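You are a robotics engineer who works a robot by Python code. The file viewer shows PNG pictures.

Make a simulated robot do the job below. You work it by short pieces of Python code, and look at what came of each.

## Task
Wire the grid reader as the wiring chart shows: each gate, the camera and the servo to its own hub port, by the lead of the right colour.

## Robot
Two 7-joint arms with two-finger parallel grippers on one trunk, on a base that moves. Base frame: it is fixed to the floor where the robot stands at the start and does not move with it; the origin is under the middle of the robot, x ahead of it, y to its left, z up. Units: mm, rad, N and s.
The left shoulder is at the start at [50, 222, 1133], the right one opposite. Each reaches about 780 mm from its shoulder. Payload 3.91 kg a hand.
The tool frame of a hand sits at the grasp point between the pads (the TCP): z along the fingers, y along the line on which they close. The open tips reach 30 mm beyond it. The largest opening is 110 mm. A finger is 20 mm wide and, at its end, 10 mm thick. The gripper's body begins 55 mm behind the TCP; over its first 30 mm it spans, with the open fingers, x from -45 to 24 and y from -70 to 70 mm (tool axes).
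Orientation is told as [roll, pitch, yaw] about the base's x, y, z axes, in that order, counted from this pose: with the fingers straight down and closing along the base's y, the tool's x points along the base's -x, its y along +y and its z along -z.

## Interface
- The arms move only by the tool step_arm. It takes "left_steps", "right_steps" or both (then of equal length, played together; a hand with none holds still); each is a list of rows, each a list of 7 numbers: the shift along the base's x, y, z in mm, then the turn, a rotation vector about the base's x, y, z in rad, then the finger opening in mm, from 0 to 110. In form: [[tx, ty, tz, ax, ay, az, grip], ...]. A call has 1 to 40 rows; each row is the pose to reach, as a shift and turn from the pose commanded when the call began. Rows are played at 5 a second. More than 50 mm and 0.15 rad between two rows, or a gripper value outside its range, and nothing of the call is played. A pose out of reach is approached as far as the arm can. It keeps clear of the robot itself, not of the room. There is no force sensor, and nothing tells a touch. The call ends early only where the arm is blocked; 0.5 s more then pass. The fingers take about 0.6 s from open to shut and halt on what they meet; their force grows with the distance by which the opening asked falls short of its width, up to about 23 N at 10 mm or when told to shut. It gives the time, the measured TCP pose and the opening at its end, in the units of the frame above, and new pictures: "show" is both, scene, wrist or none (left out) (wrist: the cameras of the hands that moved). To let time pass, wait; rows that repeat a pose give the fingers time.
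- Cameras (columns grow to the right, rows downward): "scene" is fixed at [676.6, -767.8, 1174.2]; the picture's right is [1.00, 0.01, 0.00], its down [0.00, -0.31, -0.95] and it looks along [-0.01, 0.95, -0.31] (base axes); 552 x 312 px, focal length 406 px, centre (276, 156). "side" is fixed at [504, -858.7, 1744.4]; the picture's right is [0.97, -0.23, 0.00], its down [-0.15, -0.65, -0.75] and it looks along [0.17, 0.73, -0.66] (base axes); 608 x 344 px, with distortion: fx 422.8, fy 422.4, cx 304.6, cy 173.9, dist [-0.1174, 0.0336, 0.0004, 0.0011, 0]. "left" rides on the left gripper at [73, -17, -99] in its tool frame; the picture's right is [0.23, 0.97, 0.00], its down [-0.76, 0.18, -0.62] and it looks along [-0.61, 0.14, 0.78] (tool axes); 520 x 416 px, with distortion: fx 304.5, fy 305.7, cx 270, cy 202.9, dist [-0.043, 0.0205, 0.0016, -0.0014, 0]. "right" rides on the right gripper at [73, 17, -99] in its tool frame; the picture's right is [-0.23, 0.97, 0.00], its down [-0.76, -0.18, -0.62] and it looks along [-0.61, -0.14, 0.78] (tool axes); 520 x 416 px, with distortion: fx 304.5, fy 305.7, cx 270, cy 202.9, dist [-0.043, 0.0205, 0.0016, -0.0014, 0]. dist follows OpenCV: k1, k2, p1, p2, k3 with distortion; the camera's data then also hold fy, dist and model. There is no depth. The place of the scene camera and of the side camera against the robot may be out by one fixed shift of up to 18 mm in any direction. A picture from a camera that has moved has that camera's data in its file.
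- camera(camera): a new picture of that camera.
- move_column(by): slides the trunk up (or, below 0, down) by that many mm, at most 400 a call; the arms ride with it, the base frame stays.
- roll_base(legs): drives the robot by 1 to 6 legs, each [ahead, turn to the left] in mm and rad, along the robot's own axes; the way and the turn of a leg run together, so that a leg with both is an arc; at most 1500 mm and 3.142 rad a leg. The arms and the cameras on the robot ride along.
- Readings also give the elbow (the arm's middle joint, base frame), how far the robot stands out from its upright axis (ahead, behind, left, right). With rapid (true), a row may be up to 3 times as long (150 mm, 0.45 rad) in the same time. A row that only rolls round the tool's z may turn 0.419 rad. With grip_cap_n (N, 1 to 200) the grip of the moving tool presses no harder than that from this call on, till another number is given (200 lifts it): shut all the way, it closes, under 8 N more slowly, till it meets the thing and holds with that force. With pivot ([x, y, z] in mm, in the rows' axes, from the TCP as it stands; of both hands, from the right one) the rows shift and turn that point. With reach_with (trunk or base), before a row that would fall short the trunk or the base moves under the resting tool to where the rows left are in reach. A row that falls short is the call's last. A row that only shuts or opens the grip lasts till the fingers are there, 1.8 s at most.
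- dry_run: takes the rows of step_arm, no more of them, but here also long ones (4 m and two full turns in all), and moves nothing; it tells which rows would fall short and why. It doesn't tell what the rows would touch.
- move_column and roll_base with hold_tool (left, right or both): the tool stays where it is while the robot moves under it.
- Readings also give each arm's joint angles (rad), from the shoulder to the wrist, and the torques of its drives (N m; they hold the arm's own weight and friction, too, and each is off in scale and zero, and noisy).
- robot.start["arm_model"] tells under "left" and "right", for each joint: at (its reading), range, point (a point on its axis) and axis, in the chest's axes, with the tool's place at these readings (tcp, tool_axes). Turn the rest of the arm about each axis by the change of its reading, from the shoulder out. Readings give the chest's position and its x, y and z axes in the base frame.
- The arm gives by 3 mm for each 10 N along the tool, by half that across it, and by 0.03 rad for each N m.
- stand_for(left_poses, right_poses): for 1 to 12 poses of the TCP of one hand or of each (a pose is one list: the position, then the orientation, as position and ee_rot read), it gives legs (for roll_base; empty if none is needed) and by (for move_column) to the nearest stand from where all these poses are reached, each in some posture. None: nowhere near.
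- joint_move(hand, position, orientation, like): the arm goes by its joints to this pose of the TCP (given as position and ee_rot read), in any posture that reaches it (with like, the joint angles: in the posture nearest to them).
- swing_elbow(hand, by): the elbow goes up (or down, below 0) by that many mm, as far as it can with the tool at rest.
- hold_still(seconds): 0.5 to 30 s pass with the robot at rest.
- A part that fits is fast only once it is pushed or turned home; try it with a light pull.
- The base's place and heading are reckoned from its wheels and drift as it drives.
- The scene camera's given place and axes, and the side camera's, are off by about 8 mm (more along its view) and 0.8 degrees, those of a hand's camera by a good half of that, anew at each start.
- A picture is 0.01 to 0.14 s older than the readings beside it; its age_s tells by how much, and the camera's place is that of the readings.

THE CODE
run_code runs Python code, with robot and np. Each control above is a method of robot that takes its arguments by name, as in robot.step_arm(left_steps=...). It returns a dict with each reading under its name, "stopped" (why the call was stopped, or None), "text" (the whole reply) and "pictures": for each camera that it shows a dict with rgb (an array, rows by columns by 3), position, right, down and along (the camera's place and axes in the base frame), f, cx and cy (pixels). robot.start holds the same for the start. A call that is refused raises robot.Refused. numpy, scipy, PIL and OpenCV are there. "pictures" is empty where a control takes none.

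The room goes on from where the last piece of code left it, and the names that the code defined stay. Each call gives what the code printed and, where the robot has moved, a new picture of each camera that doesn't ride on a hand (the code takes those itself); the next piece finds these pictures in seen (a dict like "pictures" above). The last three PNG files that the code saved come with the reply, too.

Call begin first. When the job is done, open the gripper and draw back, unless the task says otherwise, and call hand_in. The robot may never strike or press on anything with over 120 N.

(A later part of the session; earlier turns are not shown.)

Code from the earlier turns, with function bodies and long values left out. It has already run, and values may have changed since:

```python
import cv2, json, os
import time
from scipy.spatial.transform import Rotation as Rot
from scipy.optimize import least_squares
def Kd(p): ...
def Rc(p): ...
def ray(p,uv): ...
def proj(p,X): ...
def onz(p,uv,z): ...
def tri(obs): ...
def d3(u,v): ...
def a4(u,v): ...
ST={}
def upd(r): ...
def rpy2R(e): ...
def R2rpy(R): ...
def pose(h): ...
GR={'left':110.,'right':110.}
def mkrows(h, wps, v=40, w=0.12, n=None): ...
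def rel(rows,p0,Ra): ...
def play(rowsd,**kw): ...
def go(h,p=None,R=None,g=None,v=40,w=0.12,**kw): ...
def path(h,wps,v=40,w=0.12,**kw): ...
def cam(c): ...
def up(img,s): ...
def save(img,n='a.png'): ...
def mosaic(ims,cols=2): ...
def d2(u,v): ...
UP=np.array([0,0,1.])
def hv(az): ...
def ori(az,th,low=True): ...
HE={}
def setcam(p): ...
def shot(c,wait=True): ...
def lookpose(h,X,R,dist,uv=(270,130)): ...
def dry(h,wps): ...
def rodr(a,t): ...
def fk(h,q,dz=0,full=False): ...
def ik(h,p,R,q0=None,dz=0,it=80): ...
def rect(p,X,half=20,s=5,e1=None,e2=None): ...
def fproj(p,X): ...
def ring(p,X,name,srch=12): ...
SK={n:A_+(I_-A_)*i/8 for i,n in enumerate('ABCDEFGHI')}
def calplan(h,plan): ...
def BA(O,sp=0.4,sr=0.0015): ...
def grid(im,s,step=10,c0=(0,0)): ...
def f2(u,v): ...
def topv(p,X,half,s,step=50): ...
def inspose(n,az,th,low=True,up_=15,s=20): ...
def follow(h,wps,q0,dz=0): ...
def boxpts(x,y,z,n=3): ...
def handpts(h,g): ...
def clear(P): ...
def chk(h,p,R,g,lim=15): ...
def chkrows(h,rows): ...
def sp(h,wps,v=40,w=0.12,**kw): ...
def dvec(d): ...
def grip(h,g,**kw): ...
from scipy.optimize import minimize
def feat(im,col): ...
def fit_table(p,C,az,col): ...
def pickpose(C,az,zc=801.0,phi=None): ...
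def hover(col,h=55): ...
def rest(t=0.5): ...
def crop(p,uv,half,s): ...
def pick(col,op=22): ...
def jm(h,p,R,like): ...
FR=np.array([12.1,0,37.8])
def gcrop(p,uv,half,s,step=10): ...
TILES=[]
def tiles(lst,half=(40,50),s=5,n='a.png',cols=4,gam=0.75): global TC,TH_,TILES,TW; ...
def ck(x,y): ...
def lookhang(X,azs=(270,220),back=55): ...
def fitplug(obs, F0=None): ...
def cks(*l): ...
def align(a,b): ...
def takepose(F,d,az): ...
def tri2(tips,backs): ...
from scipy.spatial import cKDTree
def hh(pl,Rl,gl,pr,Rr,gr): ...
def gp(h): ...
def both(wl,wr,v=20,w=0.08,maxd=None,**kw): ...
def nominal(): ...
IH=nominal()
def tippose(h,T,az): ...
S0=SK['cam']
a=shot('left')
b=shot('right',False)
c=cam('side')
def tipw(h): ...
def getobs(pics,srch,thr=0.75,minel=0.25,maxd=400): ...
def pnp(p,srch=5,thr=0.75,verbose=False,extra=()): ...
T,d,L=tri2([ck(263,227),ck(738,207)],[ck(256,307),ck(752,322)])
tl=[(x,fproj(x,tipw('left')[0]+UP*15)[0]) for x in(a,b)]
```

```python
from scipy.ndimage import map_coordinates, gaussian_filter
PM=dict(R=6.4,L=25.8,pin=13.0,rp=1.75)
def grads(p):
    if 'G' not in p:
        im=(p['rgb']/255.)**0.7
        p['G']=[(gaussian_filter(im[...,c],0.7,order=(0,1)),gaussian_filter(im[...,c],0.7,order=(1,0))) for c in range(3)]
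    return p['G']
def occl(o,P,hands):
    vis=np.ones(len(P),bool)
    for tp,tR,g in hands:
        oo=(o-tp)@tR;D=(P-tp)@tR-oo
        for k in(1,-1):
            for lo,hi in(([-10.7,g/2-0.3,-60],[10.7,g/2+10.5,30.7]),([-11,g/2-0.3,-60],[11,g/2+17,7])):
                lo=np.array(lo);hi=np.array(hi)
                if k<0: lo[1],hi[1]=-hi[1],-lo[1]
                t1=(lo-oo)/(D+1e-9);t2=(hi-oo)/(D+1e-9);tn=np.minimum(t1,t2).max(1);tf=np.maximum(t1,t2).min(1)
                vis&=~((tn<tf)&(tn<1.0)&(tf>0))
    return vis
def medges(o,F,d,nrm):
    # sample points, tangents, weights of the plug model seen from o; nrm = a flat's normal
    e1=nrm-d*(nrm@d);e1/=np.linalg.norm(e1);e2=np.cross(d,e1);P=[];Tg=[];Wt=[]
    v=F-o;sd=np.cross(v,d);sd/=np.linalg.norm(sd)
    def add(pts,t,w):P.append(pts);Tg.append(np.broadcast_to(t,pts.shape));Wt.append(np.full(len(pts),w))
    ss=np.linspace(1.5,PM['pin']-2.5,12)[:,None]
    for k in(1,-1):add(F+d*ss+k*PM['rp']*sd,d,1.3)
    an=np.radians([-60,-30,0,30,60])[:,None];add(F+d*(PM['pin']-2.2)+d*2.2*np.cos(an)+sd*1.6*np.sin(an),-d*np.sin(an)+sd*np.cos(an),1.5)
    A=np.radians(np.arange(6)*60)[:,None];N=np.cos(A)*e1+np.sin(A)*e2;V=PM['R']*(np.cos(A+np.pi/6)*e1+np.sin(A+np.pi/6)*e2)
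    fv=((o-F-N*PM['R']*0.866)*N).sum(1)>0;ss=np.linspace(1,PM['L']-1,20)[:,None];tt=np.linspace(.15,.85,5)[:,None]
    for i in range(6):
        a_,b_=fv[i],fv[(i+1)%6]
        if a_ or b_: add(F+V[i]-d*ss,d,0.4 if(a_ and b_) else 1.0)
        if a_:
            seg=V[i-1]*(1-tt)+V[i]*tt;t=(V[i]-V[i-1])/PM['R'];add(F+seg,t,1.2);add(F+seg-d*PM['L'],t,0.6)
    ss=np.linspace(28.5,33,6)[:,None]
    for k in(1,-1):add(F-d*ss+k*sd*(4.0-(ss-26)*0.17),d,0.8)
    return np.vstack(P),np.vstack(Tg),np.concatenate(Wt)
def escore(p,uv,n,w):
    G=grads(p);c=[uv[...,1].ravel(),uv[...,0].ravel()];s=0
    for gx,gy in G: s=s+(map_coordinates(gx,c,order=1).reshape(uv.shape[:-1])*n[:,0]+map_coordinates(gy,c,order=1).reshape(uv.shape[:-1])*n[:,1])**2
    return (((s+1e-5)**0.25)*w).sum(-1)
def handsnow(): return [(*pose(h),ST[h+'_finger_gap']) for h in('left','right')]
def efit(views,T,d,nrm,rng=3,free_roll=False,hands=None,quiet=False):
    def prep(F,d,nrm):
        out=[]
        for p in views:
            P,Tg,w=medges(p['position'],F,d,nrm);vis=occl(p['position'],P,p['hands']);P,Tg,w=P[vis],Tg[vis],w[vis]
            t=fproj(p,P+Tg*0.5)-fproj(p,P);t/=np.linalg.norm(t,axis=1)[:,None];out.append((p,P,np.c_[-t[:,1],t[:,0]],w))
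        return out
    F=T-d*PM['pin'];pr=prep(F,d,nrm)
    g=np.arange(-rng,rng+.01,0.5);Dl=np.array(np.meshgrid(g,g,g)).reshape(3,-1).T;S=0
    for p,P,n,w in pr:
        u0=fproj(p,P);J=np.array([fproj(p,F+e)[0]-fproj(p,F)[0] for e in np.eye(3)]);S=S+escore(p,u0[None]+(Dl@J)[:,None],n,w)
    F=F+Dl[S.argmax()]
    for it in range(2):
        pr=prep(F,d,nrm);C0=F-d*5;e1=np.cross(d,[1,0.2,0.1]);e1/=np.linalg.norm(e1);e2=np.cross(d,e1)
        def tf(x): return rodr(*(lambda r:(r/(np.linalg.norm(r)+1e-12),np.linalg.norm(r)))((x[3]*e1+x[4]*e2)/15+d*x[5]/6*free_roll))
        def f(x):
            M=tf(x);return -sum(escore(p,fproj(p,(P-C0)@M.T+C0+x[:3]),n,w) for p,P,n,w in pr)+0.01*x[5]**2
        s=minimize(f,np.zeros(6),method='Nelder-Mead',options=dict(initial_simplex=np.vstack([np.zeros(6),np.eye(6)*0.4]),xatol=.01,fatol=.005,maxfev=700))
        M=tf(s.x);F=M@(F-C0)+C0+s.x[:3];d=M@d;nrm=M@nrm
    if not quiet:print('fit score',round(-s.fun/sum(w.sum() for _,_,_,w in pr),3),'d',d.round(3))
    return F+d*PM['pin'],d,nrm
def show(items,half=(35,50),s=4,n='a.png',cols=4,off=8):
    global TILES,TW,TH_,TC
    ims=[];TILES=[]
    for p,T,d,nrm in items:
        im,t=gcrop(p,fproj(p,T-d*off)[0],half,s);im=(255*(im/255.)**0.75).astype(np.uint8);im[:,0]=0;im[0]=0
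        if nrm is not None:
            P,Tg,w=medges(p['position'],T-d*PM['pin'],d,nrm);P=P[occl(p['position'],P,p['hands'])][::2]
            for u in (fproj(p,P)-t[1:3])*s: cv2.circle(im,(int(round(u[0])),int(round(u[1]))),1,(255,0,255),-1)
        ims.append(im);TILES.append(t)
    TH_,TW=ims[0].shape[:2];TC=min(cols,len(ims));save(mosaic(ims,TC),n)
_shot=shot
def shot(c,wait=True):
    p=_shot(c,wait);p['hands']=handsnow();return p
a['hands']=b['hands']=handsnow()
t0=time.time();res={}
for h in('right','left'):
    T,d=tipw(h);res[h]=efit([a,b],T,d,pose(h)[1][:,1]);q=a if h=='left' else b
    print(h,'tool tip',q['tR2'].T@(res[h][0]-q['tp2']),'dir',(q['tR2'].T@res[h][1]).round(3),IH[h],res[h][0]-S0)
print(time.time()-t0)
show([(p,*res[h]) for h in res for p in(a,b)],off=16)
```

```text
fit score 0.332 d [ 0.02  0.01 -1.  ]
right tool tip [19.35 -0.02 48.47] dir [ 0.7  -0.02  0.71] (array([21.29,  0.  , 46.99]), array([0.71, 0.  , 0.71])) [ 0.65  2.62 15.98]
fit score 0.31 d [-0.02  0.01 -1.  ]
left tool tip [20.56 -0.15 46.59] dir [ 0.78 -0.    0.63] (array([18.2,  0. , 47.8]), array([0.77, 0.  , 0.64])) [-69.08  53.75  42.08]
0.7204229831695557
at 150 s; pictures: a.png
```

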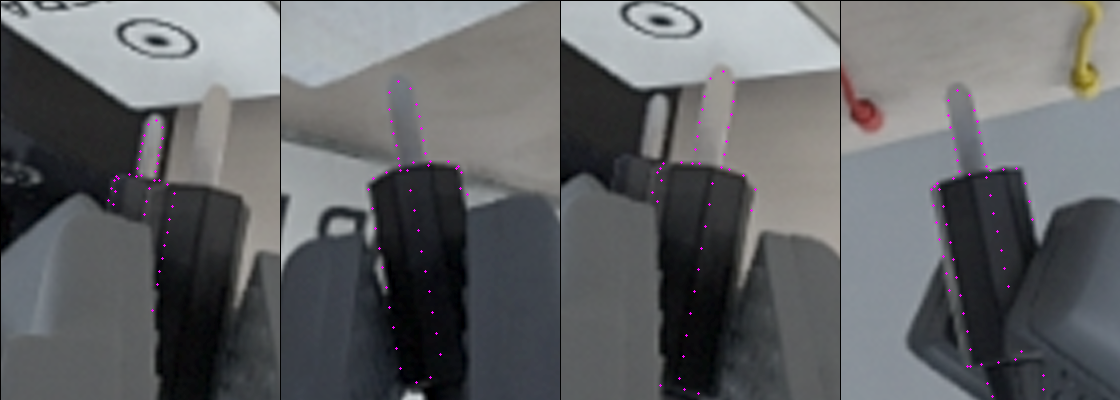

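```python
def medges(o,F,d,nrm):
    e1=nrm-d*(nrm@d);e1/=np.linalg.norm(e1);e2=np.cross(d,e1);P=[];Tg=[];Wt=[]
    v=F-o;sd=np.cross(v,d);sd/=np.linalg.norm(sd)
    def add(pts,t,w):P.append(pts);Tg.append(np.broadcast_to(t,pts.shape));Wt.append(np.full(len(pts),w))
    ss=np.linspace(1.5,PM['pin']-2.5,12)[:,None]
    for k in(1,-1):add(F+d*ss+k*PM['rp']*sd,d,1.3)
    an=np.radians([-60,-30,0,30,60])[:,None];add(F+d*(PM['pin']-2.2)+d*2.2*np.cos(an)+sd*1.6*np.sin(an),-d*np.sin(an)+sd*np.cos(an),1.5)
    A=np.radians(np.arange(8)*45)[:,None];N=np.cos(A)*e1+np.sin(A)*e2;V=PM['R']*(np.cos(A+np.pi/8)*e1+np.sin(A+np.pi/8)*e2)
    fv=((o-F-N*PM['R']*0.924)*N).sum(1)>0;ss=np.linspace(1,PM['L']-1,20)[:,None];tt=np.linspace(.15,.85,4)[:,None]
    for i in range(8):
        a_,b_=fv[i],fv[(i+1)%8]
        if a_ or b_: add(F+V[i]-d*ss,d,0.3 if(a_ and b_) else 1.0)
        if a_:
            seg=V[i-1]*(1-tt)+V[i]*tt;t=(V[i]-V[i-1]);t=t/np.linalg.norm(t);add(F+seg,t,1.2);add(F+seg-d*PM['L'],t,0.6)
    ss=np.linspace(28.5,33,6)[:,None]
    for k in(1,-1):add(F-d*ss+k*sd*(4.0-(ss-26)*0.17),d,0.8)
    return np.vstack(P),np.vstack(Tg),np.concatenate(Wt)
for key,vals in (('R',(6.1,6.3,6.5,6.7)),('pin',(12.5,13,13.5,14)),('L',(25,25.5,26,26.5))):
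    old=PM[key]
    for v in vals:
        PM[key]=v;print(key,v,end=' ');efit([a,b],res['left'][0],res['left'][1],pose('left')[1][:,1],rng=1)
    PM[key]=old
```

```text
R 6.1 fit score 0.305 d [-0.    0.01 -1.  ]
R 6.3 fit score 0.301 d [ 0.  0. -1.]
R 6.5 fit score 0.302 d [-0.02  0.02 -1.  ]
R 6.7 fit score 0.297 d [-0.02  0.01 -1.  ]
pin 12.5 fit score 0.298 d [-0.02  0.02 -1.  ]
pin 13 fit score 0.302 d [-0.02  0.02 -1.  ]
pin 13.5 fit score 0.306 d [-0.02  0.02 -1.  ]
pin 14 fit score 0.31 d [-0.02  0.01 -1.  ]
L 25 fit score 0.301 d [-0.03  0.02 -1.  ]
L 25.5 fit score 0.302 d [-0.03  0.02 -1.  ]
L 26 fit score 0.301 d [-0.02  0.01 -1.  ]
L 26.5 fit score 0.299 d [-0.02  0.01 -1.  ]
at 150 s; pictures: none, as the robot has not moved
```

```python
PM.update(R=6.25,L=26,pin=14)
def measure(h,views,rng=2,keep=True):
    own=[v for v in views if v['name']==h][-1];tp,tR=own.get('tp2',own['tp']),own.get('tR2',own['tR'])
    T,d,n=efit(views,tp+tR@IH[h][0],tR@IH[h][1],tR[:,1],rng=rng,quiet=True)
    t,dd=tR.T@(T-tp),tR.T@d;print(h,'in hand',t,'ang',round(np.degrees(np.arctan2(dd[0],dd[2])),1),'dy',round(dd[1],3),'was',IH[h][0])
    if keep: IH[h]=(t,dd)
    return T,d,n
def nudge(h,dp,Rd=None,piv=None,v=3,g=None):
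    p,R=pose(h);Rd=np.eye(3) if Rd is None else Rd;piv=p if piv is None else piv
    return go(h,piv+Rd@(p-piv)+dp,Rd@R,g,v=v,w=0.05)
for h in res: q=a if h=='left' else b;IH[h]=(q['tR2'].T@(res[h][0]-q['tp2']),q['tR2'].T@res[h][1])
mr=measure('right',[a,b]);ml=measure('left',[a,b])
T,d,n=mr;nudge('right',S0+UP*3-T)
nudge('left',hv(45)*-0+hv(225)*18,v=10)
def look2(h,n,extra=None):
    a=pnp(shot('left'),verbose=True);b=pnp(shot('right',False),verbose=True);m=measure(h,[a,b]);print('tip-socket',m[0]-SK[n],'d',m[1].round(3))
    show([(a,*m),(b,*m)],half=(45,50),s=4,off=6);return m,a,b
m,a,b=look2('right','cam')
```

```text
right in hand [19.98 -0.09 49.03] ang 44.6 dy -0.018 was [19.35 -0.02 48.47]
left in hand [21.15 -0.26 47.16] ang 50.1 dy 0.003 was [20.56 -0.15 46.59]
left rings ABc d [-0.77  0.22  0.28] rms 0.03
right rings c d [0.11 0.04 0.17] rms 0.0
right in hand [19.81 -0.15 49.28] ang 43.9 dy -0.018 was [19.98 -0.09 49.03]
tip-socket [0.96 0.04 2.81] d [ 0.03  0.02 -1.  ]
at 152 s; pictures: scene, side, a.png
```

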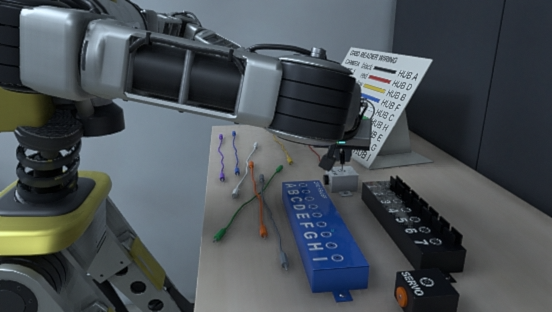

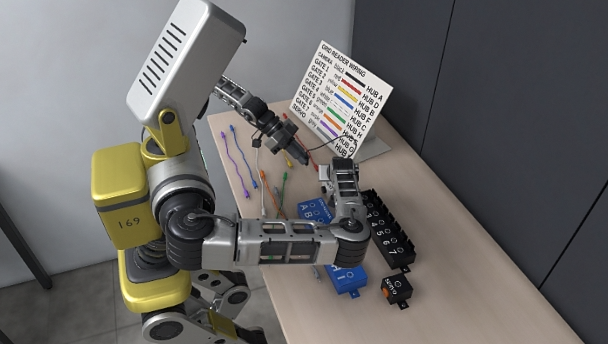

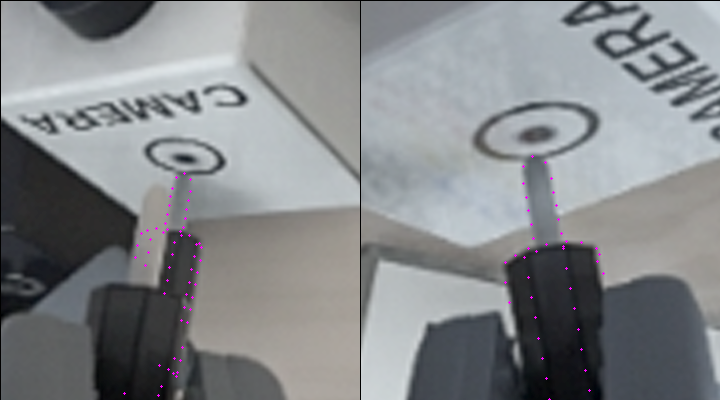

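```python
T,d,n=m;nudge('right',S0+UP*1.5-T,align(d,-UP),T)
nudge('left',hv(45)*32+UP*5,v=10)
m,a,b=look2('right','cam');print(ST['right_position'],ST['right_joint torques'])
```

```text
left rings Ac d [-1.35  0.91 -0.07] rms 0.06
right rings c d [0.26 0.09 0.45] rms 0.01
right in hand [20.   -0.04 49.29] ang 45.9 dy -0.007 was [19.81 -0.15 49.28]
tip-socket [-0.84 -0.56  1.62] d [-0.02 -0.03 -1.  ]
[813.2, 53.3, 890.3] [13.92, -1.13, 7.71, -0.03, 0.08, 0.62, -0.17]
at 155 s; pictures: scene, side, a.png
```

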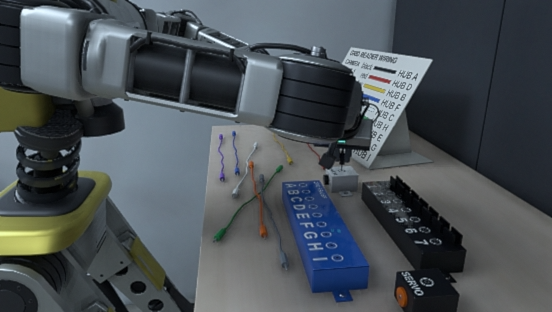

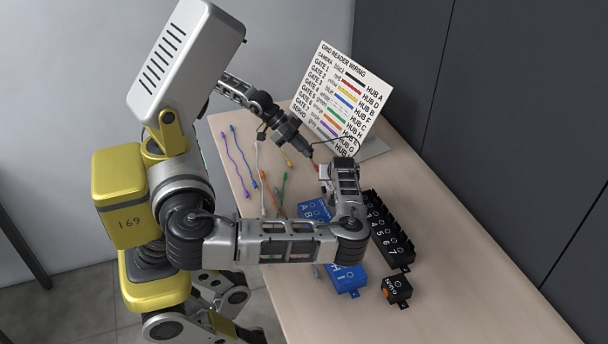

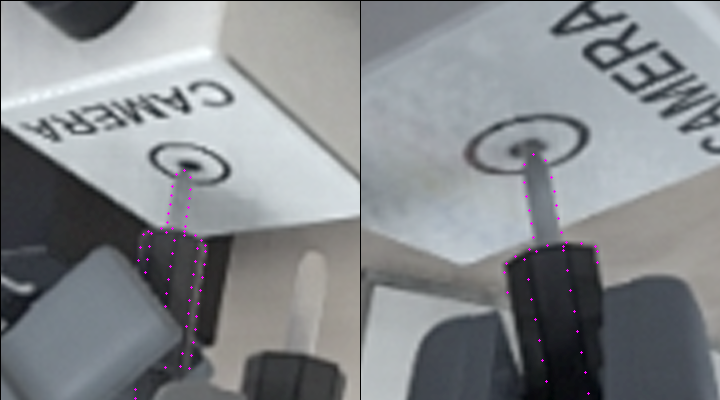

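```python
def force(h,tau0,tau=None):
    q=ST[h+'_joint angles'];pp,Rt,pts,ax=fk(h,q,0,True);T=pp+Rt@IH[h][0];J=np.cross(ax,T-pts)/1000
    dt=np.array(ST[h+'_joint torques'] if tau is None else tau)-tau0;w=np.array([1,1,1,1.5,4,4,4.])
    return -np.linalg.lstsq(J*w[:,None],dt*w,rcond=None)[0]
def tavg(h,n=2):
    return np.mean([rest()[h+'_joint torques'] for i in range(n)],0)
nudge('right',np.array([0.6,0.4,-0.8]));tau0=tavg('right');p0=pose('right')[0]
for i in range(2):
    nudge('right',np.array([0,0,-3.]),v=1.5);t=tavg('right');print(pose('right')[0]-p0,force('right',tau0,t))
def peek(n,half=(45,50),s=4,off=10):
    a=shot('left');b=shot('right',False);tiles([(x,fproj(x,SK[n]+UP*off)[0]) for x in(a,b)],half,s);return a,b
a,b=peek('cam')
```

```text
[-1.3 -1.7 -3.3] [-0.22 -0.55  0.29]
[-1.6 -2.1 -5.7] [-0.11 -0.85  3.31]
at 160 s; pictures: scene, side, a.png
```

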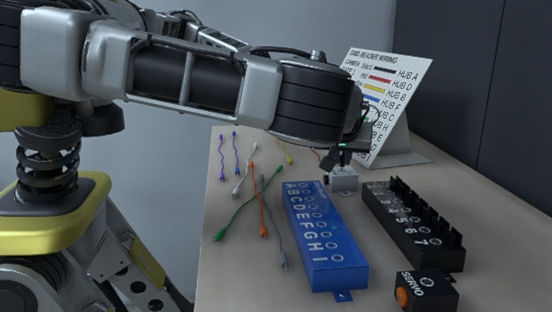

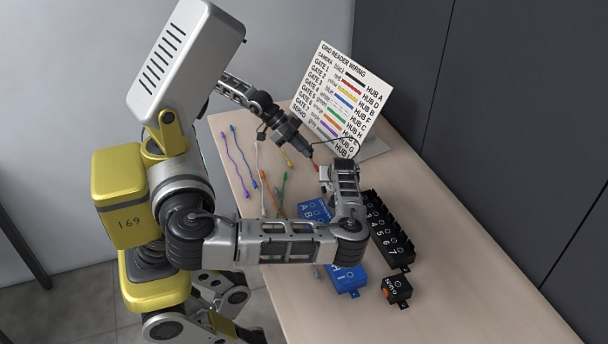

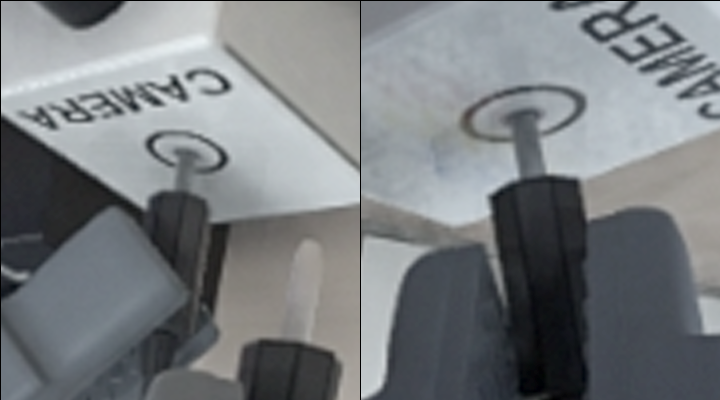

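```python
cmd=-6
for i in range(7):
    nudge('right',np.array([0,0,-2.]),v=1);cmd-=2;t=tavg('right');f=force('right',tau0,t);print(cmd,pose('right')[0]-p0,f)
    if f[2]>18:break
a,b=peek('cam')
```

```text
-8 [-1.1 -1.4 -5.5] [-0.4  -1.15  4.62]
-10 [-0.6 -0.3 -7.7] [-0.36 -0.87  4.05]
-12 [-0.6 -1.2 -9.7] [-0.47 -1.16  5.55]
-14 [-1.  -1.9 -9.3] [-0.93 -1.88  8.  ]
-16 [ -1.3  -1.1 -10.3] [-1.23 -2.32  9.65]
-18 [ -1.4  -1.1 -10.8] [-1.41 -2.73 11.07]
-20 [ -0.6  -1.9 -14.9] [-1.27 -2.42  9.3 ]
at 172 s; pictures: scene, side, a.png
```

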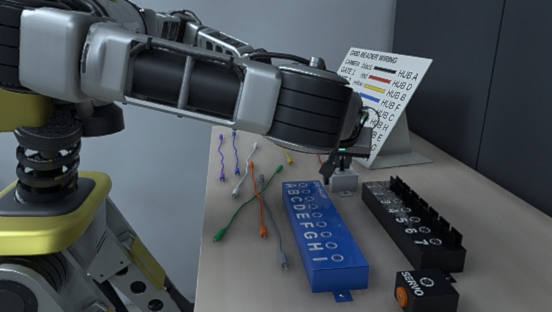

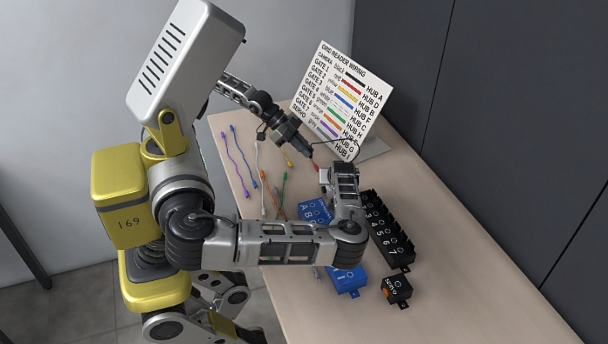

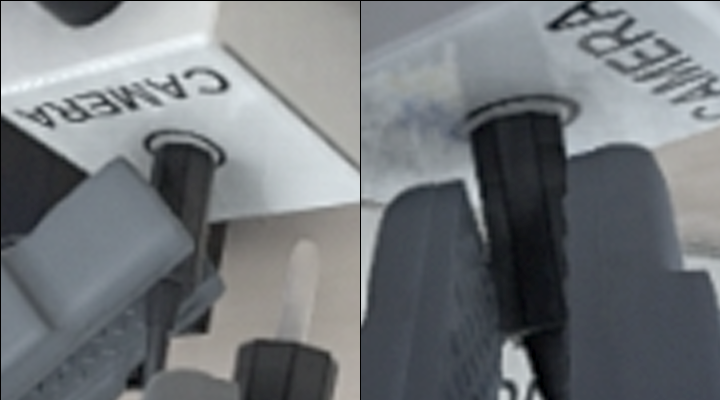

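```python
for dz in(-3,8,3,-3):
    nudge('right',np.array([0,0,dz*1.]),v=1.5);cmd+=dz;t=tavg('right');f=force('right',tau0,t);print(cmd,pose('right')[0]-p0,f)
print(grip('right',18))
nudge('right',hv(250)*25+UP*25,v=8);nudge('right',hv(250)*15,v=8,g=40)
a=pnp(shot('left'),verbose=True);b=pnp(shot('right',False),verbose=True)
tiles([(x,fproj(x,S0+UP*20)[0]) for x in(a,b)],(60,60),4);c=cam('side');save(up(c['rgb'][100:250,220:420],4),'b.png')
```

```text
-23 [ -1.2  -1.8 -15.6] [-1.73 -3.46 12.8 ]
off right [ 0.2  0.4 -7.7] 0.012
-15 [ -1.   -1.3 -15.3] [0.11 0.01 0.34]
-12 [ -0.4  -1.3 -11.5] [ 1.67  1.18 -8.71]
off right [-0.1  0.   3. ] 0.001
-15 [ -0.6  -1.4 -11.5] [ 2.06 -1.26 -0.88]
18.3
left rings A d [-0.   0.3 -1.5] rms 0.02
right rings 1 d [ 0.15 -0.56 -0.24] rms 0.01
at 185 s; pictures: scene, side, a.png, b.png
```

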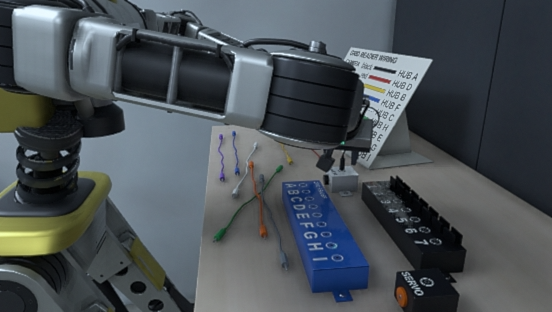

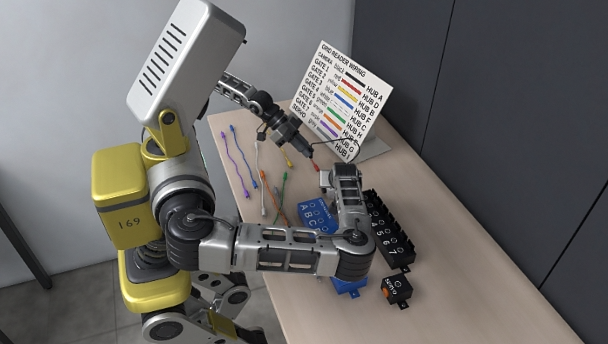

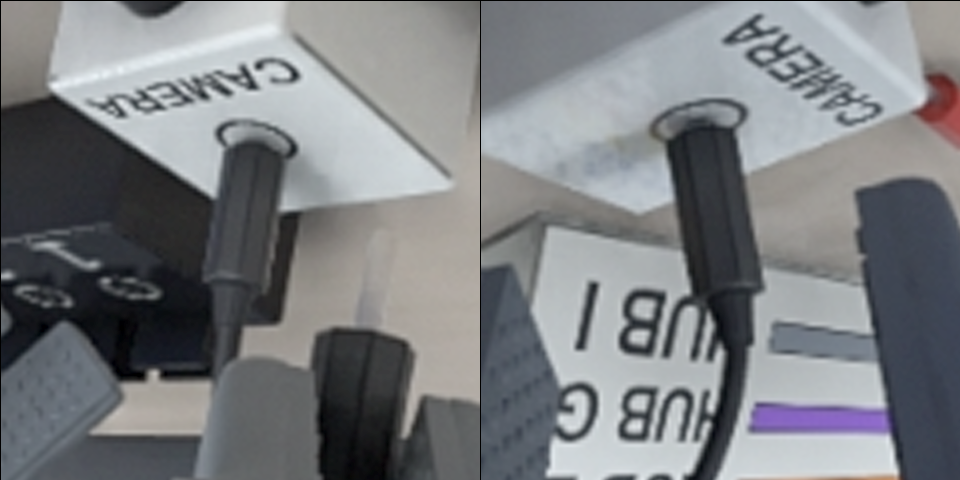

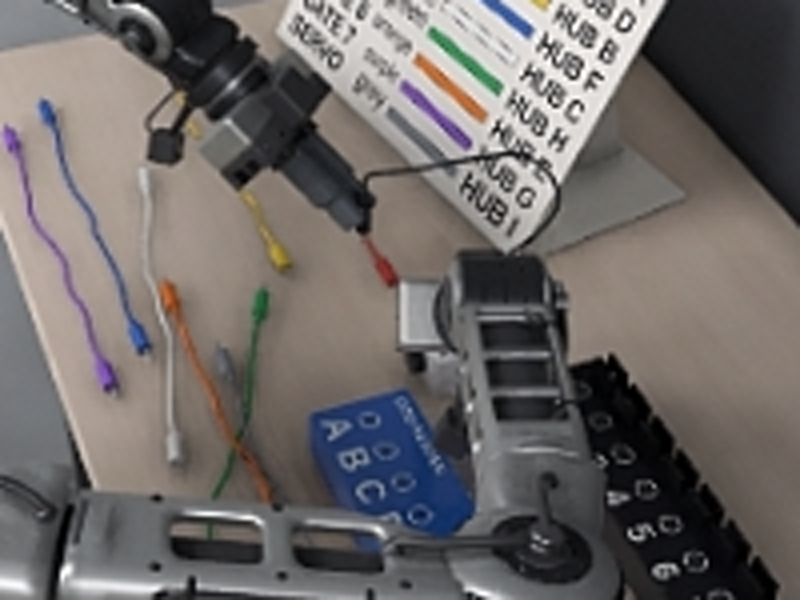

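```python
def seat(views,n,name='',hint=0):
    best=None
    for roll in np.radians([0,11,22,33]):
        nrm=np.array([np.cos(roll),np.sin(roll),0])
        for z in np.arange(-1,8,0.25):
            S=0;N=0
            for p in views:
                P,Tg,w=medges(p['position'],SK[n]+UP*z,-UP,nrm);k=occl(p['position'],P,p['hands'])&(P[:,2]>SK[n][2]+z-0.1);P,Tg,w=P[k],Tg[k],w[k]
                w=np.where(abs(Tg[:,2])<0.5,w*2,w)
                t=fproj(p,P+Tg*0.5)-fproj(p,P);t/=np.linalg.norm(t,axis=1)[:,None];S+=escore(p,fproj(p,P),np.c_[-t[:,1],t[:,0]],w);N+=w.sum()
            if best is None or S/N>best[0]:best=(S/N,z,nrm)
    print('seat',n,'gap',best[1],'score',round(best[0],3));return SK[n]+UP*(best[1]-14),-UP,best[2]
m=seat([a,b],'cam');show([(a,*m),(b,*m)],half=(45,55),s=4,off=28,n='b.png')
IH['right']=nominal()['right'];IH['right']=(FR+14*IH['right'][1],IH['right'][1])
p,R=tippose('right',m[0],250)
sp('right',[(p+hv(250)*10+UP*10,R,22),(p,R,22)],v=8);e=shot('right');tiles([(e,fproj(e,S0+UP*15)[0])],(60,60),3)
```

```text
seat cam gap 3.25 score 0.335
at 187 s; pictures: scene, side, b.png, a.png
```

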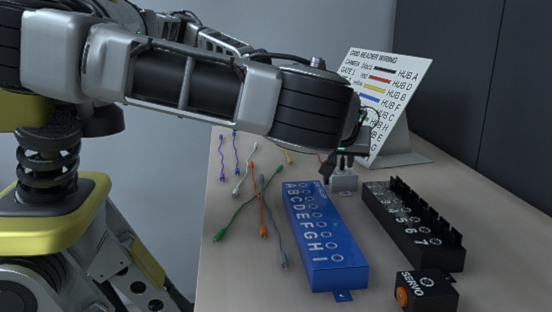

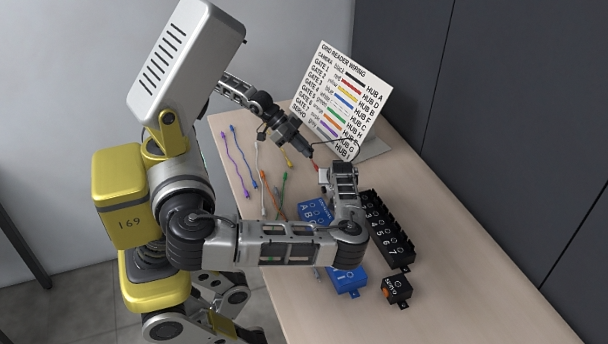

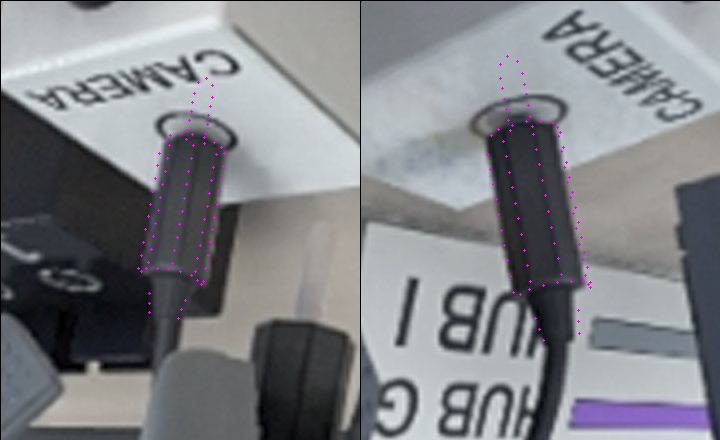

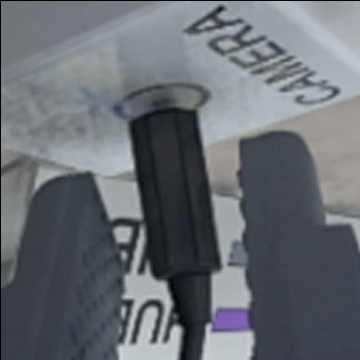

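```python
print(grip('right',0));tau0=tavg('right');p0=pose('right')[0];cmd=0
for dz in(-4,-2,-2,-2,-2,-2):
    go('right',pose('right')[0]+[0,0,dz],v=1.5);cmd+=dz;t=tavg('right',1);f=force('right',tau0,t);print(cmd,pose('right')[0]-p0,f)
    if f[2]>20:break
a,b=peek('cam')
```

```text
11.3
off right [-0.1 -0.2  3.9] 0.004
-4 [-0.2 -0.2 -0.1] [-0.25 -1.1   6.16]
-6 [-0.9 -1.2 -1.8] [-0.75 -1.82  8.83]
-8 [-1.1 -1.6 -4. ] [-0.63 -1.73  8.91]
-10 [-0.9 -0.7 -4.1] [-0.72 -2.26 11.33]
-12 [-1.  -0.8 -4.2] [-1.12 -2.95 14.11]
-14 [-1.  -0.9 -4.2] [-1.57 -3.55 17.02]
at 196 s; pictures: scene, side, a.png
```

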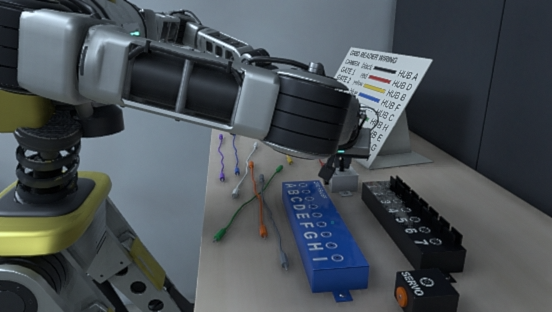

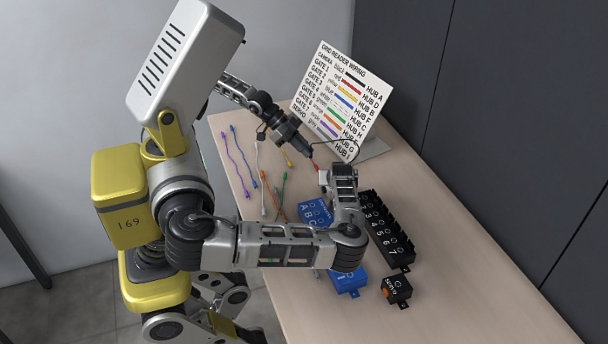

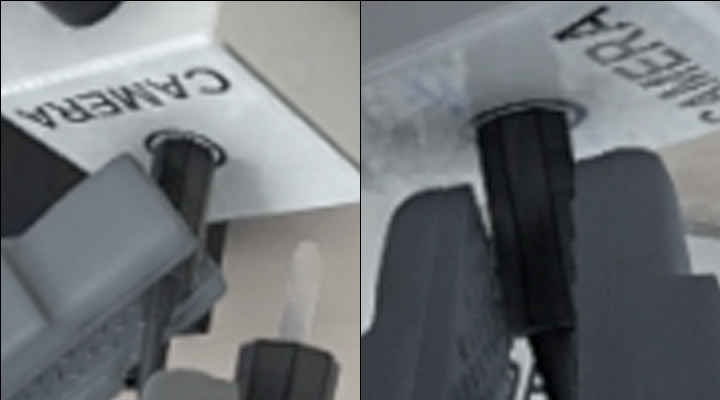

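```python
def rawmove(h,dp,v=1.5,g=None):
    dp=np.array(dp,float);n=max(1,int(np.ceil(np.linalg.norm(dp)/v)));g=GR[h] if g is None else g
    r=upd(robot.step_arm(**{h+'_steps':[[*map(float,dp*i/n),0,0,0,float(g)] for i in range(1,n+1)]}));GR[h]=g
    if r['stopped']:print('STOPPED',r['stopped'])
    return r
rawmove('right',[0,0,6.5]);t=tavg('right',1);print(pose('right')[0]-p0,force('right',tau0,t))
print(grip('right',17));rest();print(pose('right')[0]-p0)
rawmove('right',hv(250)*25+UP*25,8);rawmove('right',hv(250)*15,8,40)
a=pnp(shot('left'),verbose=True);b=pnp(shot('right',False),verbose=True)
m=seat([a,b],'cam');show([(a,*m),(b,*m)],half=(45,55),s=4,off=28)
```

```text
[-0.9 -0.6 -4.1] [-1.05 -1.73  7.69]
17.4
[-0.1 -1.6 -8.2]
left rings A d [1.35 0.24 0.04] rms 0.01
right rings 1 d [ 0.62 -0.36  0.57] rms 0.01
seat cam gap 0.5 score 0.384
at 202 s; pictures: scene, side, a.png
```

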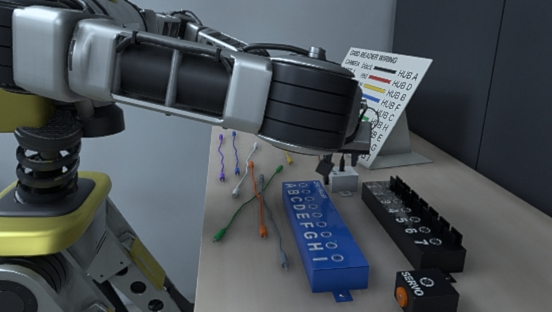

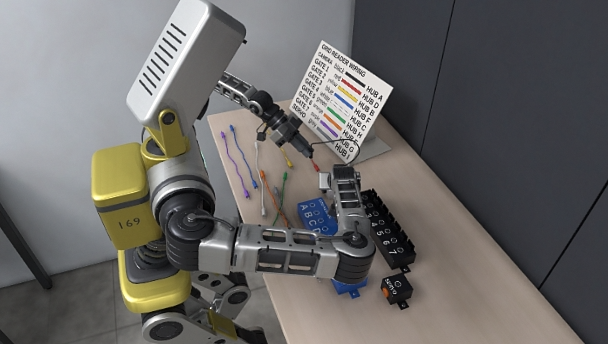

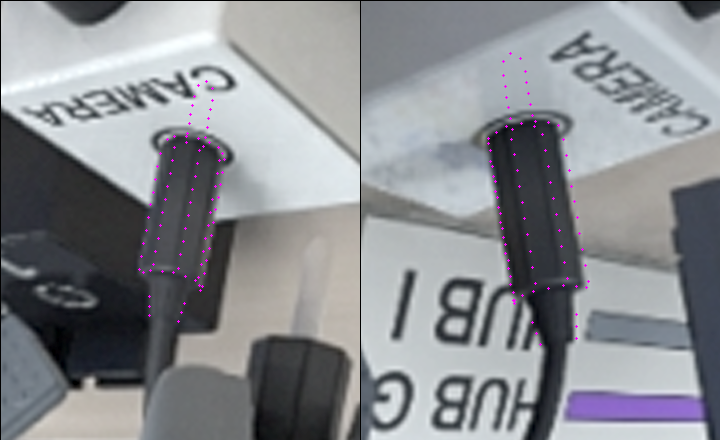

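```python
def obspose(n,az=240,th=35,dist=195,uv=(250,85)):
    R=ori(az,th);return lookpose('right',SK[n]+UP*8,R,dist,uv),R
po,Ro=obspose('A');print(po-SK['A'],chk('right',po,Ro,40),hh(*tippose('left',SK['A']-UP*14,165),12,po,Ro,40))
sp('right',[(pose('right')[0]+hv(250)*40+UP*50,None,40),(po+UP*30+hv(240)*30,Ro,40)],v=20)
both([tippose('left',SK['A']+UP*60+hv(90)*30,165),tippose('left',SK['A']+UP*20,165),tippose('left',SK['A']+UP*8,165)],[None,(po,Ro),None],v=12)
m,a,b=look2('left','A');c=cam('side');print(ST['left_joint angles'])
save(mosaic([a['rgb'][:300],b['rgb'][:300],up(c['rgb'][100:250,200:460],2)],3),'b.png')
```

```text
[-16.97 -27.17  91.75] [] 1.6293825028750928
off right [ 3.43 -0.67  0.6 ] 0.004
Traceback (most recent call last):
  File "code41", line 6, in <module>
    both([tippose('left',SK['A']+UP*60+hv(90)*30,165),tippose('left',SK['A']+UP*20,165),tippose('left',SK['A']+UP*8,165)],[None,(po,Ro),None],v=12)
    ~~~~^^^^^^^^^^^^^^^^^^^^^^^^^^^^^^^^^^^^^^^^^^^^^^^^^^^^^^^^^^^^^^^^^^^^^^^^^^^^^^^^^^^^^^^^^^^^^^^^^^^^^^^^^^^^^^^^^^^^^^^^^^^^^^^^^^^^^^^^^^^
  File "code28", line 18, in both
    if dm<22: raise RuntimeError(f'hands near {dm}')
              ^^^^^^^^^^^^^^^^^^^^^^^^^^^^^^^^^^^^^^
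RuntimeError: hands near 1.4044624425011139
at 204 s; pictures: scene, side
```

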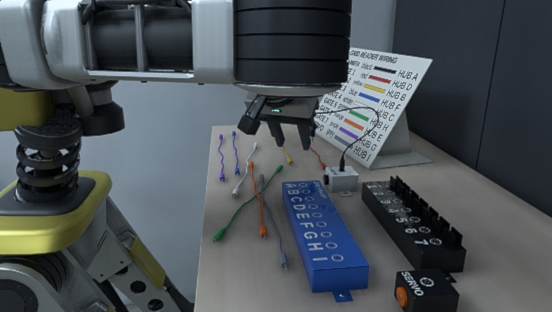

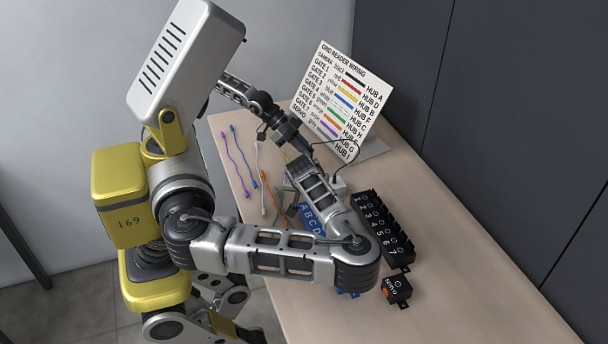

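```python
for az in(235,245):
  for th,dist,uv in((50,235,(270,90)),(50,255,(270,90)),(55,250,(300,80)),(45,260,(300,100))):
    po,Ro=obspose('A',az,th,dist,uv);print(az,th,dist,po-SK['A'],chk('right',po,Ro,20),[round(hh(*tippose('left',SK['A']+UP*z,160),12,po,Ro,20)) for z in(-14,10,40)],dry('right',[(po,Ro)])[:30])
```

```text
235 50 235 [-40.18 -83.12  91.25] [] [7, 13, 21] every row is in reach
235 50 255 [-50.05 -98.81  98.76] [] [9, 21, 30] every row is in reach
235 55 250 [ -29.88 -112.45   89.32] [] [31, 39, 48] every row is in reach
235 45 260 [ -31.97 -110.76   99.29] [] [27, 33, 36] every row is in reach
245 50 235 [-25.13 -88.84  91.25] [] [13, 25, 31] every row is in reach
245 50 255 [ -32.13 -106.     98.76] [] [21, 32, 45] every row is in reach
245 55 250 [  -9.9  -115.94   89.32] [] [42, 52, 59] every row is in reach
245 45 260 [ -12.25 -114.63   99.29] [] [38, 45, 46] every row is in reach
at 204 s; pictures: scene, side
```

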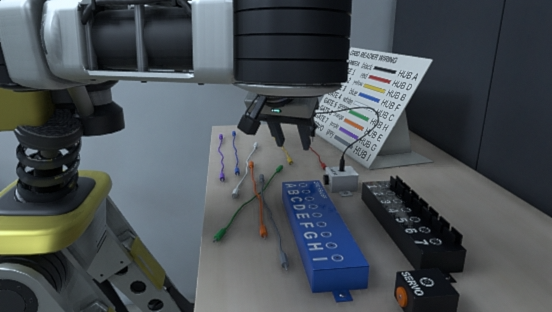

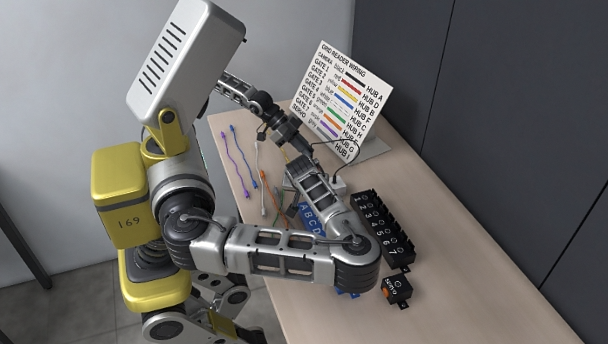

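```python
def obspose(n,az=240,th=55,dist=250,uv=(300,80)):
    R=ori(az,th);return lookpose('right',SK[n]+UP*8,R,dist,uv),R
po,Ro=obspose('A');sp('right',[(po,Ro,20)],v=20)
both([tippose('left',SK['A']+UP*60+hv(60)*40,160),tippose('left',SK['A']+UP*20,160),tippose('left',SK['A']+UP*7,160)],[None,None,None],v=12)
m,a,b=look2('left','A');c=cam('side');print(ST['left_joint angles'])
save(mosaic([a['rgb'][:300],b['rgb'][:300],up(c['rgb'][100:250,200:460],2)],3),'b.png')
```

```text
left rings ABCDE d [-0.5   0.41 -0.16] rms 0.03
right rings CDE d [-0.46  0.12 -0.05] rms 0.07
left in hand [20.84  0.47 47.64] ang 50.6 dy 0.011 was [21.15 -0.26 47.16]
tip-socket [-0.19 -0.69  6.84] d [-0.01  0.02 -1.  ]
[1.95, 0.236, -2.471, 2.381, -2.848, 1.208, -0.81]
at 210 s; pictures: scene, side, a.png, b.png
```

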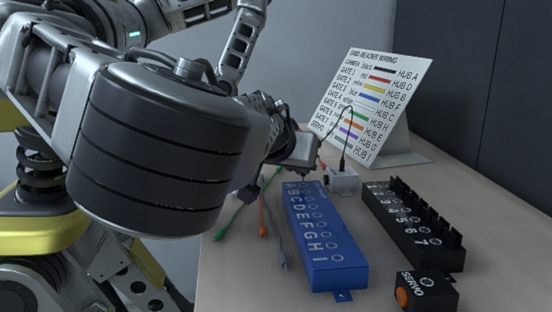

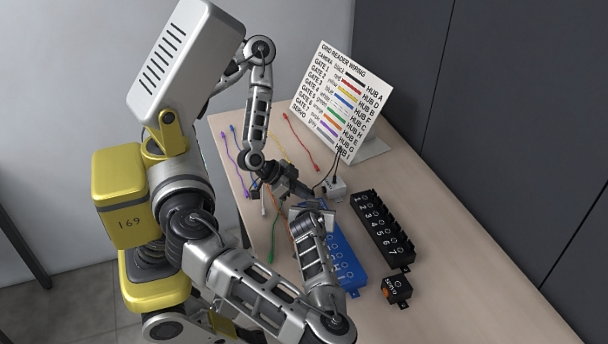

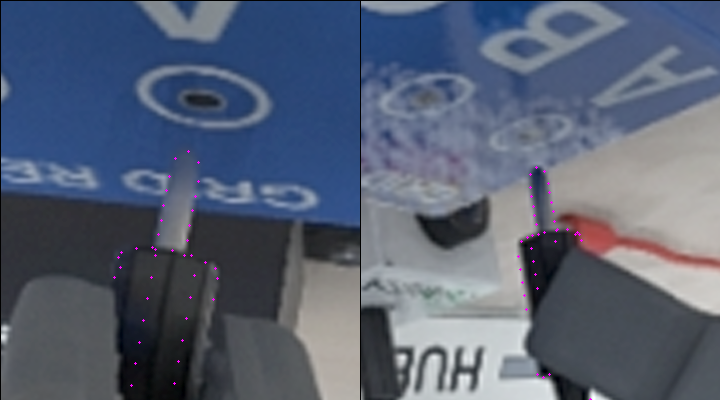

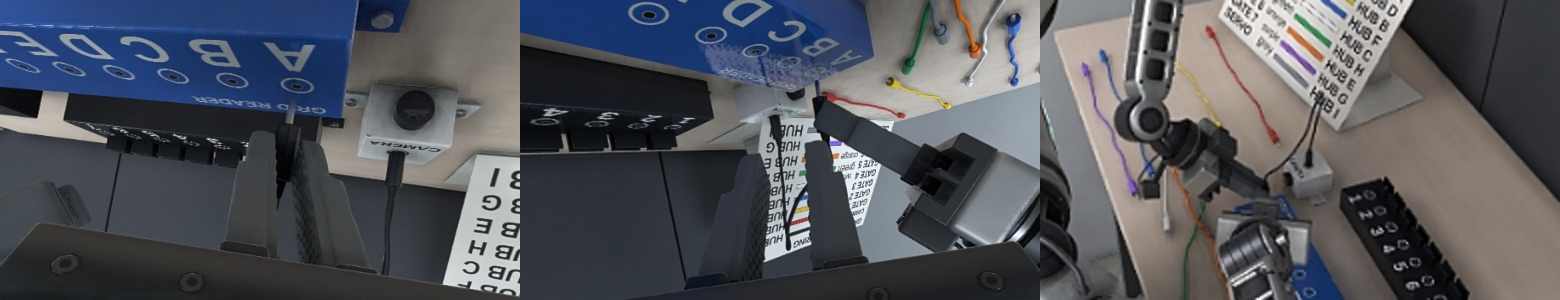

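```python
a0=a;T,d,n=m;rawmove('left',SK['A']+UP*2-T,2)
m,a,b=look2('left','A')
show([(a0,*m),(a,*m),(b,*m)],half=(25,35),s=7,off=6)
```

```text
left rings ABCDE d [ 0.11  0.55 -0.51] rms 0.04
right rings CDE d [-0.46  0.12 -0.04] rms 0.07
left in hand [20.84  0.48 47.67] ang 50.5 dy 0.012 was [20.84  0.47 47.64]
tip-socket [ 0.15 -0.74  3.08] d [-0.01  0.02 -1.  ]
at 212 s; pictures: scene, side, a.png
```

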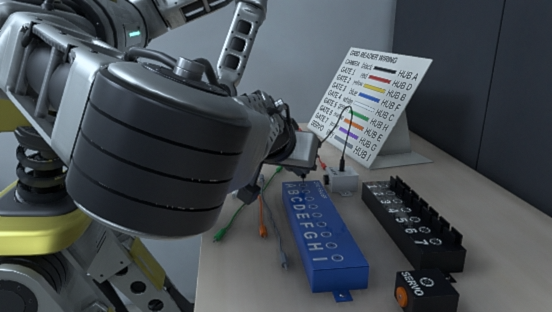

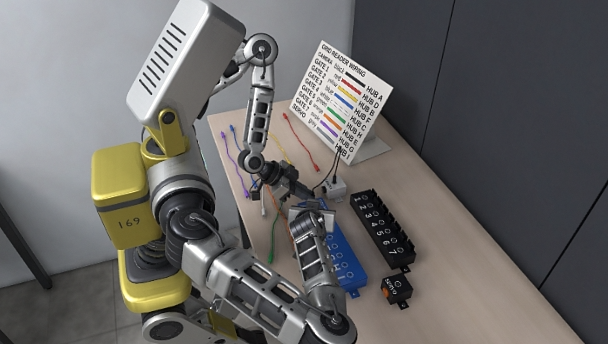

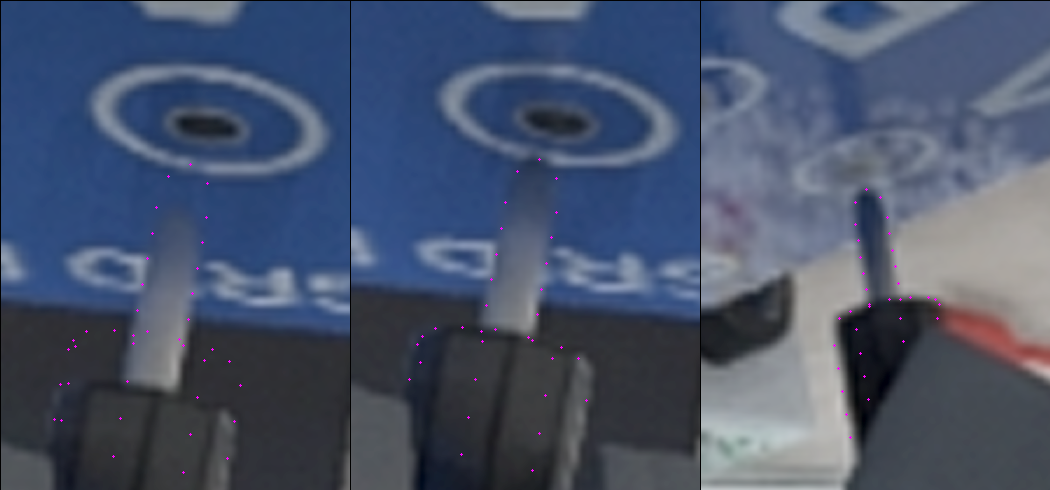

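```python
def push(h,n,T,fmax=17):
    e=SK[n]-T;ht=-e[2];pa=pose(h)[0];tau0=tavg(h);pa=(pa+pose(h)[0])/2
    rawmove(h,[e[0],e[1],-max(0,ht-1.0)],1.5);cmd=-min(ht,1.0);log=[]
    def st():
        t=tavg(h,1);f=force(h,tau0,t);dep=pa[2]-pose(h)[0][2]-ht;log.append((round(cmd,1),round(dep,1),round(f[2],1)));return dep,f
    rawmove(h,[0,0,-6],1.2);cmd+=6;dep,f=st()
    if dep<2.2:
        rawmove(h,[0,0,-2],1.2);cmd+=2;dep,f=st()
        if dep<2.5: print('NOT ENTERED',log,f);rawmove(h,[0,0,cmd+4],2);return None
    rawmove(h,[0,0,-8],1.5);cmd+=8;dep,f=st()
    while cmd<34:
        rawmove(h,[0,0,-2.5],1.3);cmd+=2.5;dep,f=st()
        if (f[2]>fmax and dep>12.6) or f[2]>fmax+9:break
    print(h,n,'cmd/depth/force',[tuple(map(float,l)) for l in log],'lat',f[:2])
    return cmd-dep
ex=push('left','A',m[0]);print(ex)
a,b=peek('A')
```

```text
NOT ENTERED [(5.0, np.float64(-2.0), np.float64(0.1)), (7.0, np.float64(0.4), np.float64(-0.9))] [ 0.66  0.7  -0.91]
None
at 219 s; pictures: scene, side, a.png
```

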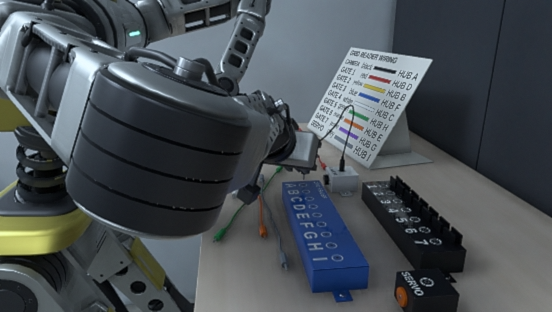

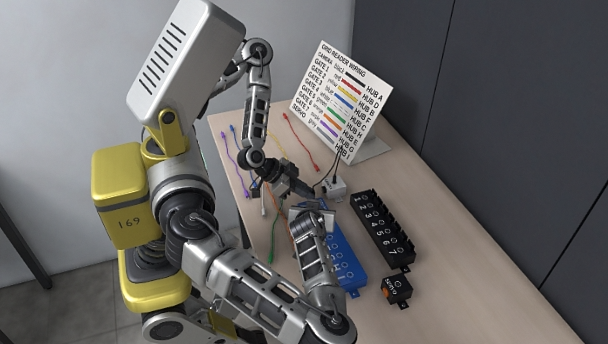

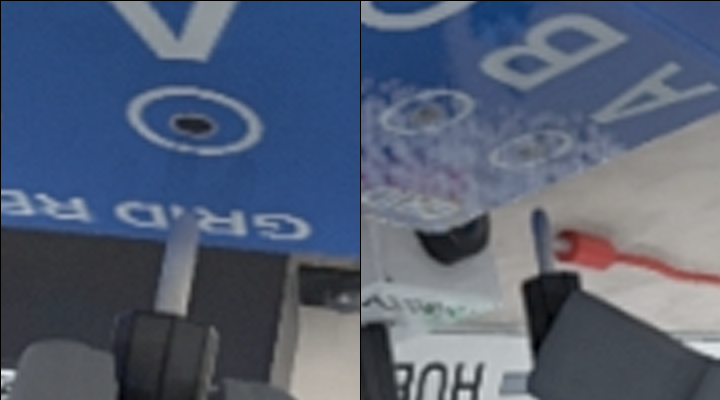

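```python
r=rest();print(r['left_joint angles'],r['left_elbow'],r['trunk travel left (down, up)'],tipw('left')[0]-SK['A'])
print(dry('left',[(pose('left')[0]-UP*k,pose('left')[1]) for k in(5,10,20,30)]))
for az in(170,180,190):
    p,R=tippose('left',SK['A']+UP*13,az);p2=p-UP*35
    print(az,dry('left',[(p,R),(p2,R)]),ik('left',p2,R)[:3],hh(p2,R,12,*pose('right'),20))
```

```text
[1.873, 0.346, -2.388, 2.386, -2.843, 1.237, -0.953] [621.3, 240.5, 1207.5] [-379.0, 103.0] [ 0.45  1.07 11.53]
left hand would fall short: row 4 (row 4: joint 3, 5 at its end (1 is at the shoulder); short by 11.0 mm and 0.017 rad; another posture of the arm reaches the last pose; with reach_with the robot looks for a place from which the rows are in reach)
170 every row is in reach (array([ 1.67,  0.29, -2.32,  2.3 , -2.85,  1.44, -0.89]), np.float64(2.826633196016296e-13), np.float64(0.015394406981591224)) 21.130786020261297
180 every row is in reach (array([ 1.7 ,  0.14, -2.32,  2.24, -2.66,  1.54, -0.71]), np.float64(3.2720039146494474e-13), np.float64(0.20725723438536114)) 10.45883770338687
190 every row is in reach (array([ 1.71,  0.04, -2.28,  2.17, -2.47,  1.61, -0.59]), np.float64(2.1777356983867738e-13), np.float64(0.2840385184931318)) 1.1775391731061828
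at 219 s; pictures: scene, side
```

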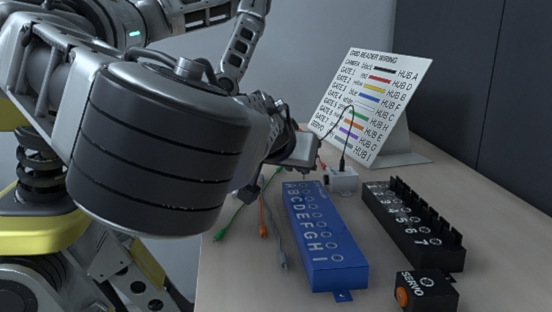

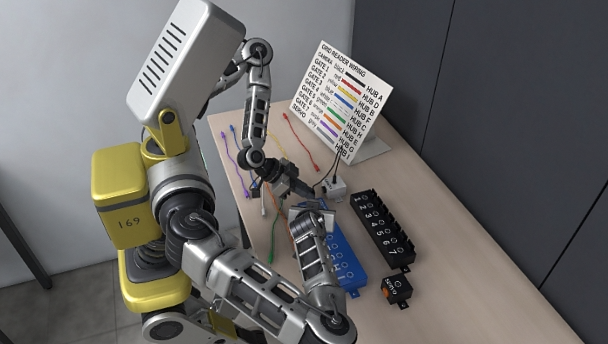

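```python
po,Ro=obspose('A',260);print(hh(*tippose('left',SK['A']-UP*14,182),12,po,Ro,20))
sp('right',[(po,Ro,20)],v=20)
both([tippose('left',SK['A']+UP*14,182),tippose('left',SK['A']+UP*3.5,182)],[None,None],v=4)
m,a,b=look2('left','A');print(ST['left_joint angles'])
```

```text
35.27871065686025
left rings ABCD d [-1.41  0.21 -0.8 ] rms 0.03
right rings ABC3 d [ 0.16 -0.5   0.87] rms 0.04
left in hand [21.06  0.37 47.72] ang 50.5 dy 0.012 was [20.84  0.48 47.67]
tip-socket [ 0.73 -0.09  3.42] d [-0. -0. -1.]
[1.709, 0.175, -2.234, 2.264, -2.592, 1.592, -0.754]
at 223 s; pictures: scene, side, a.png
```

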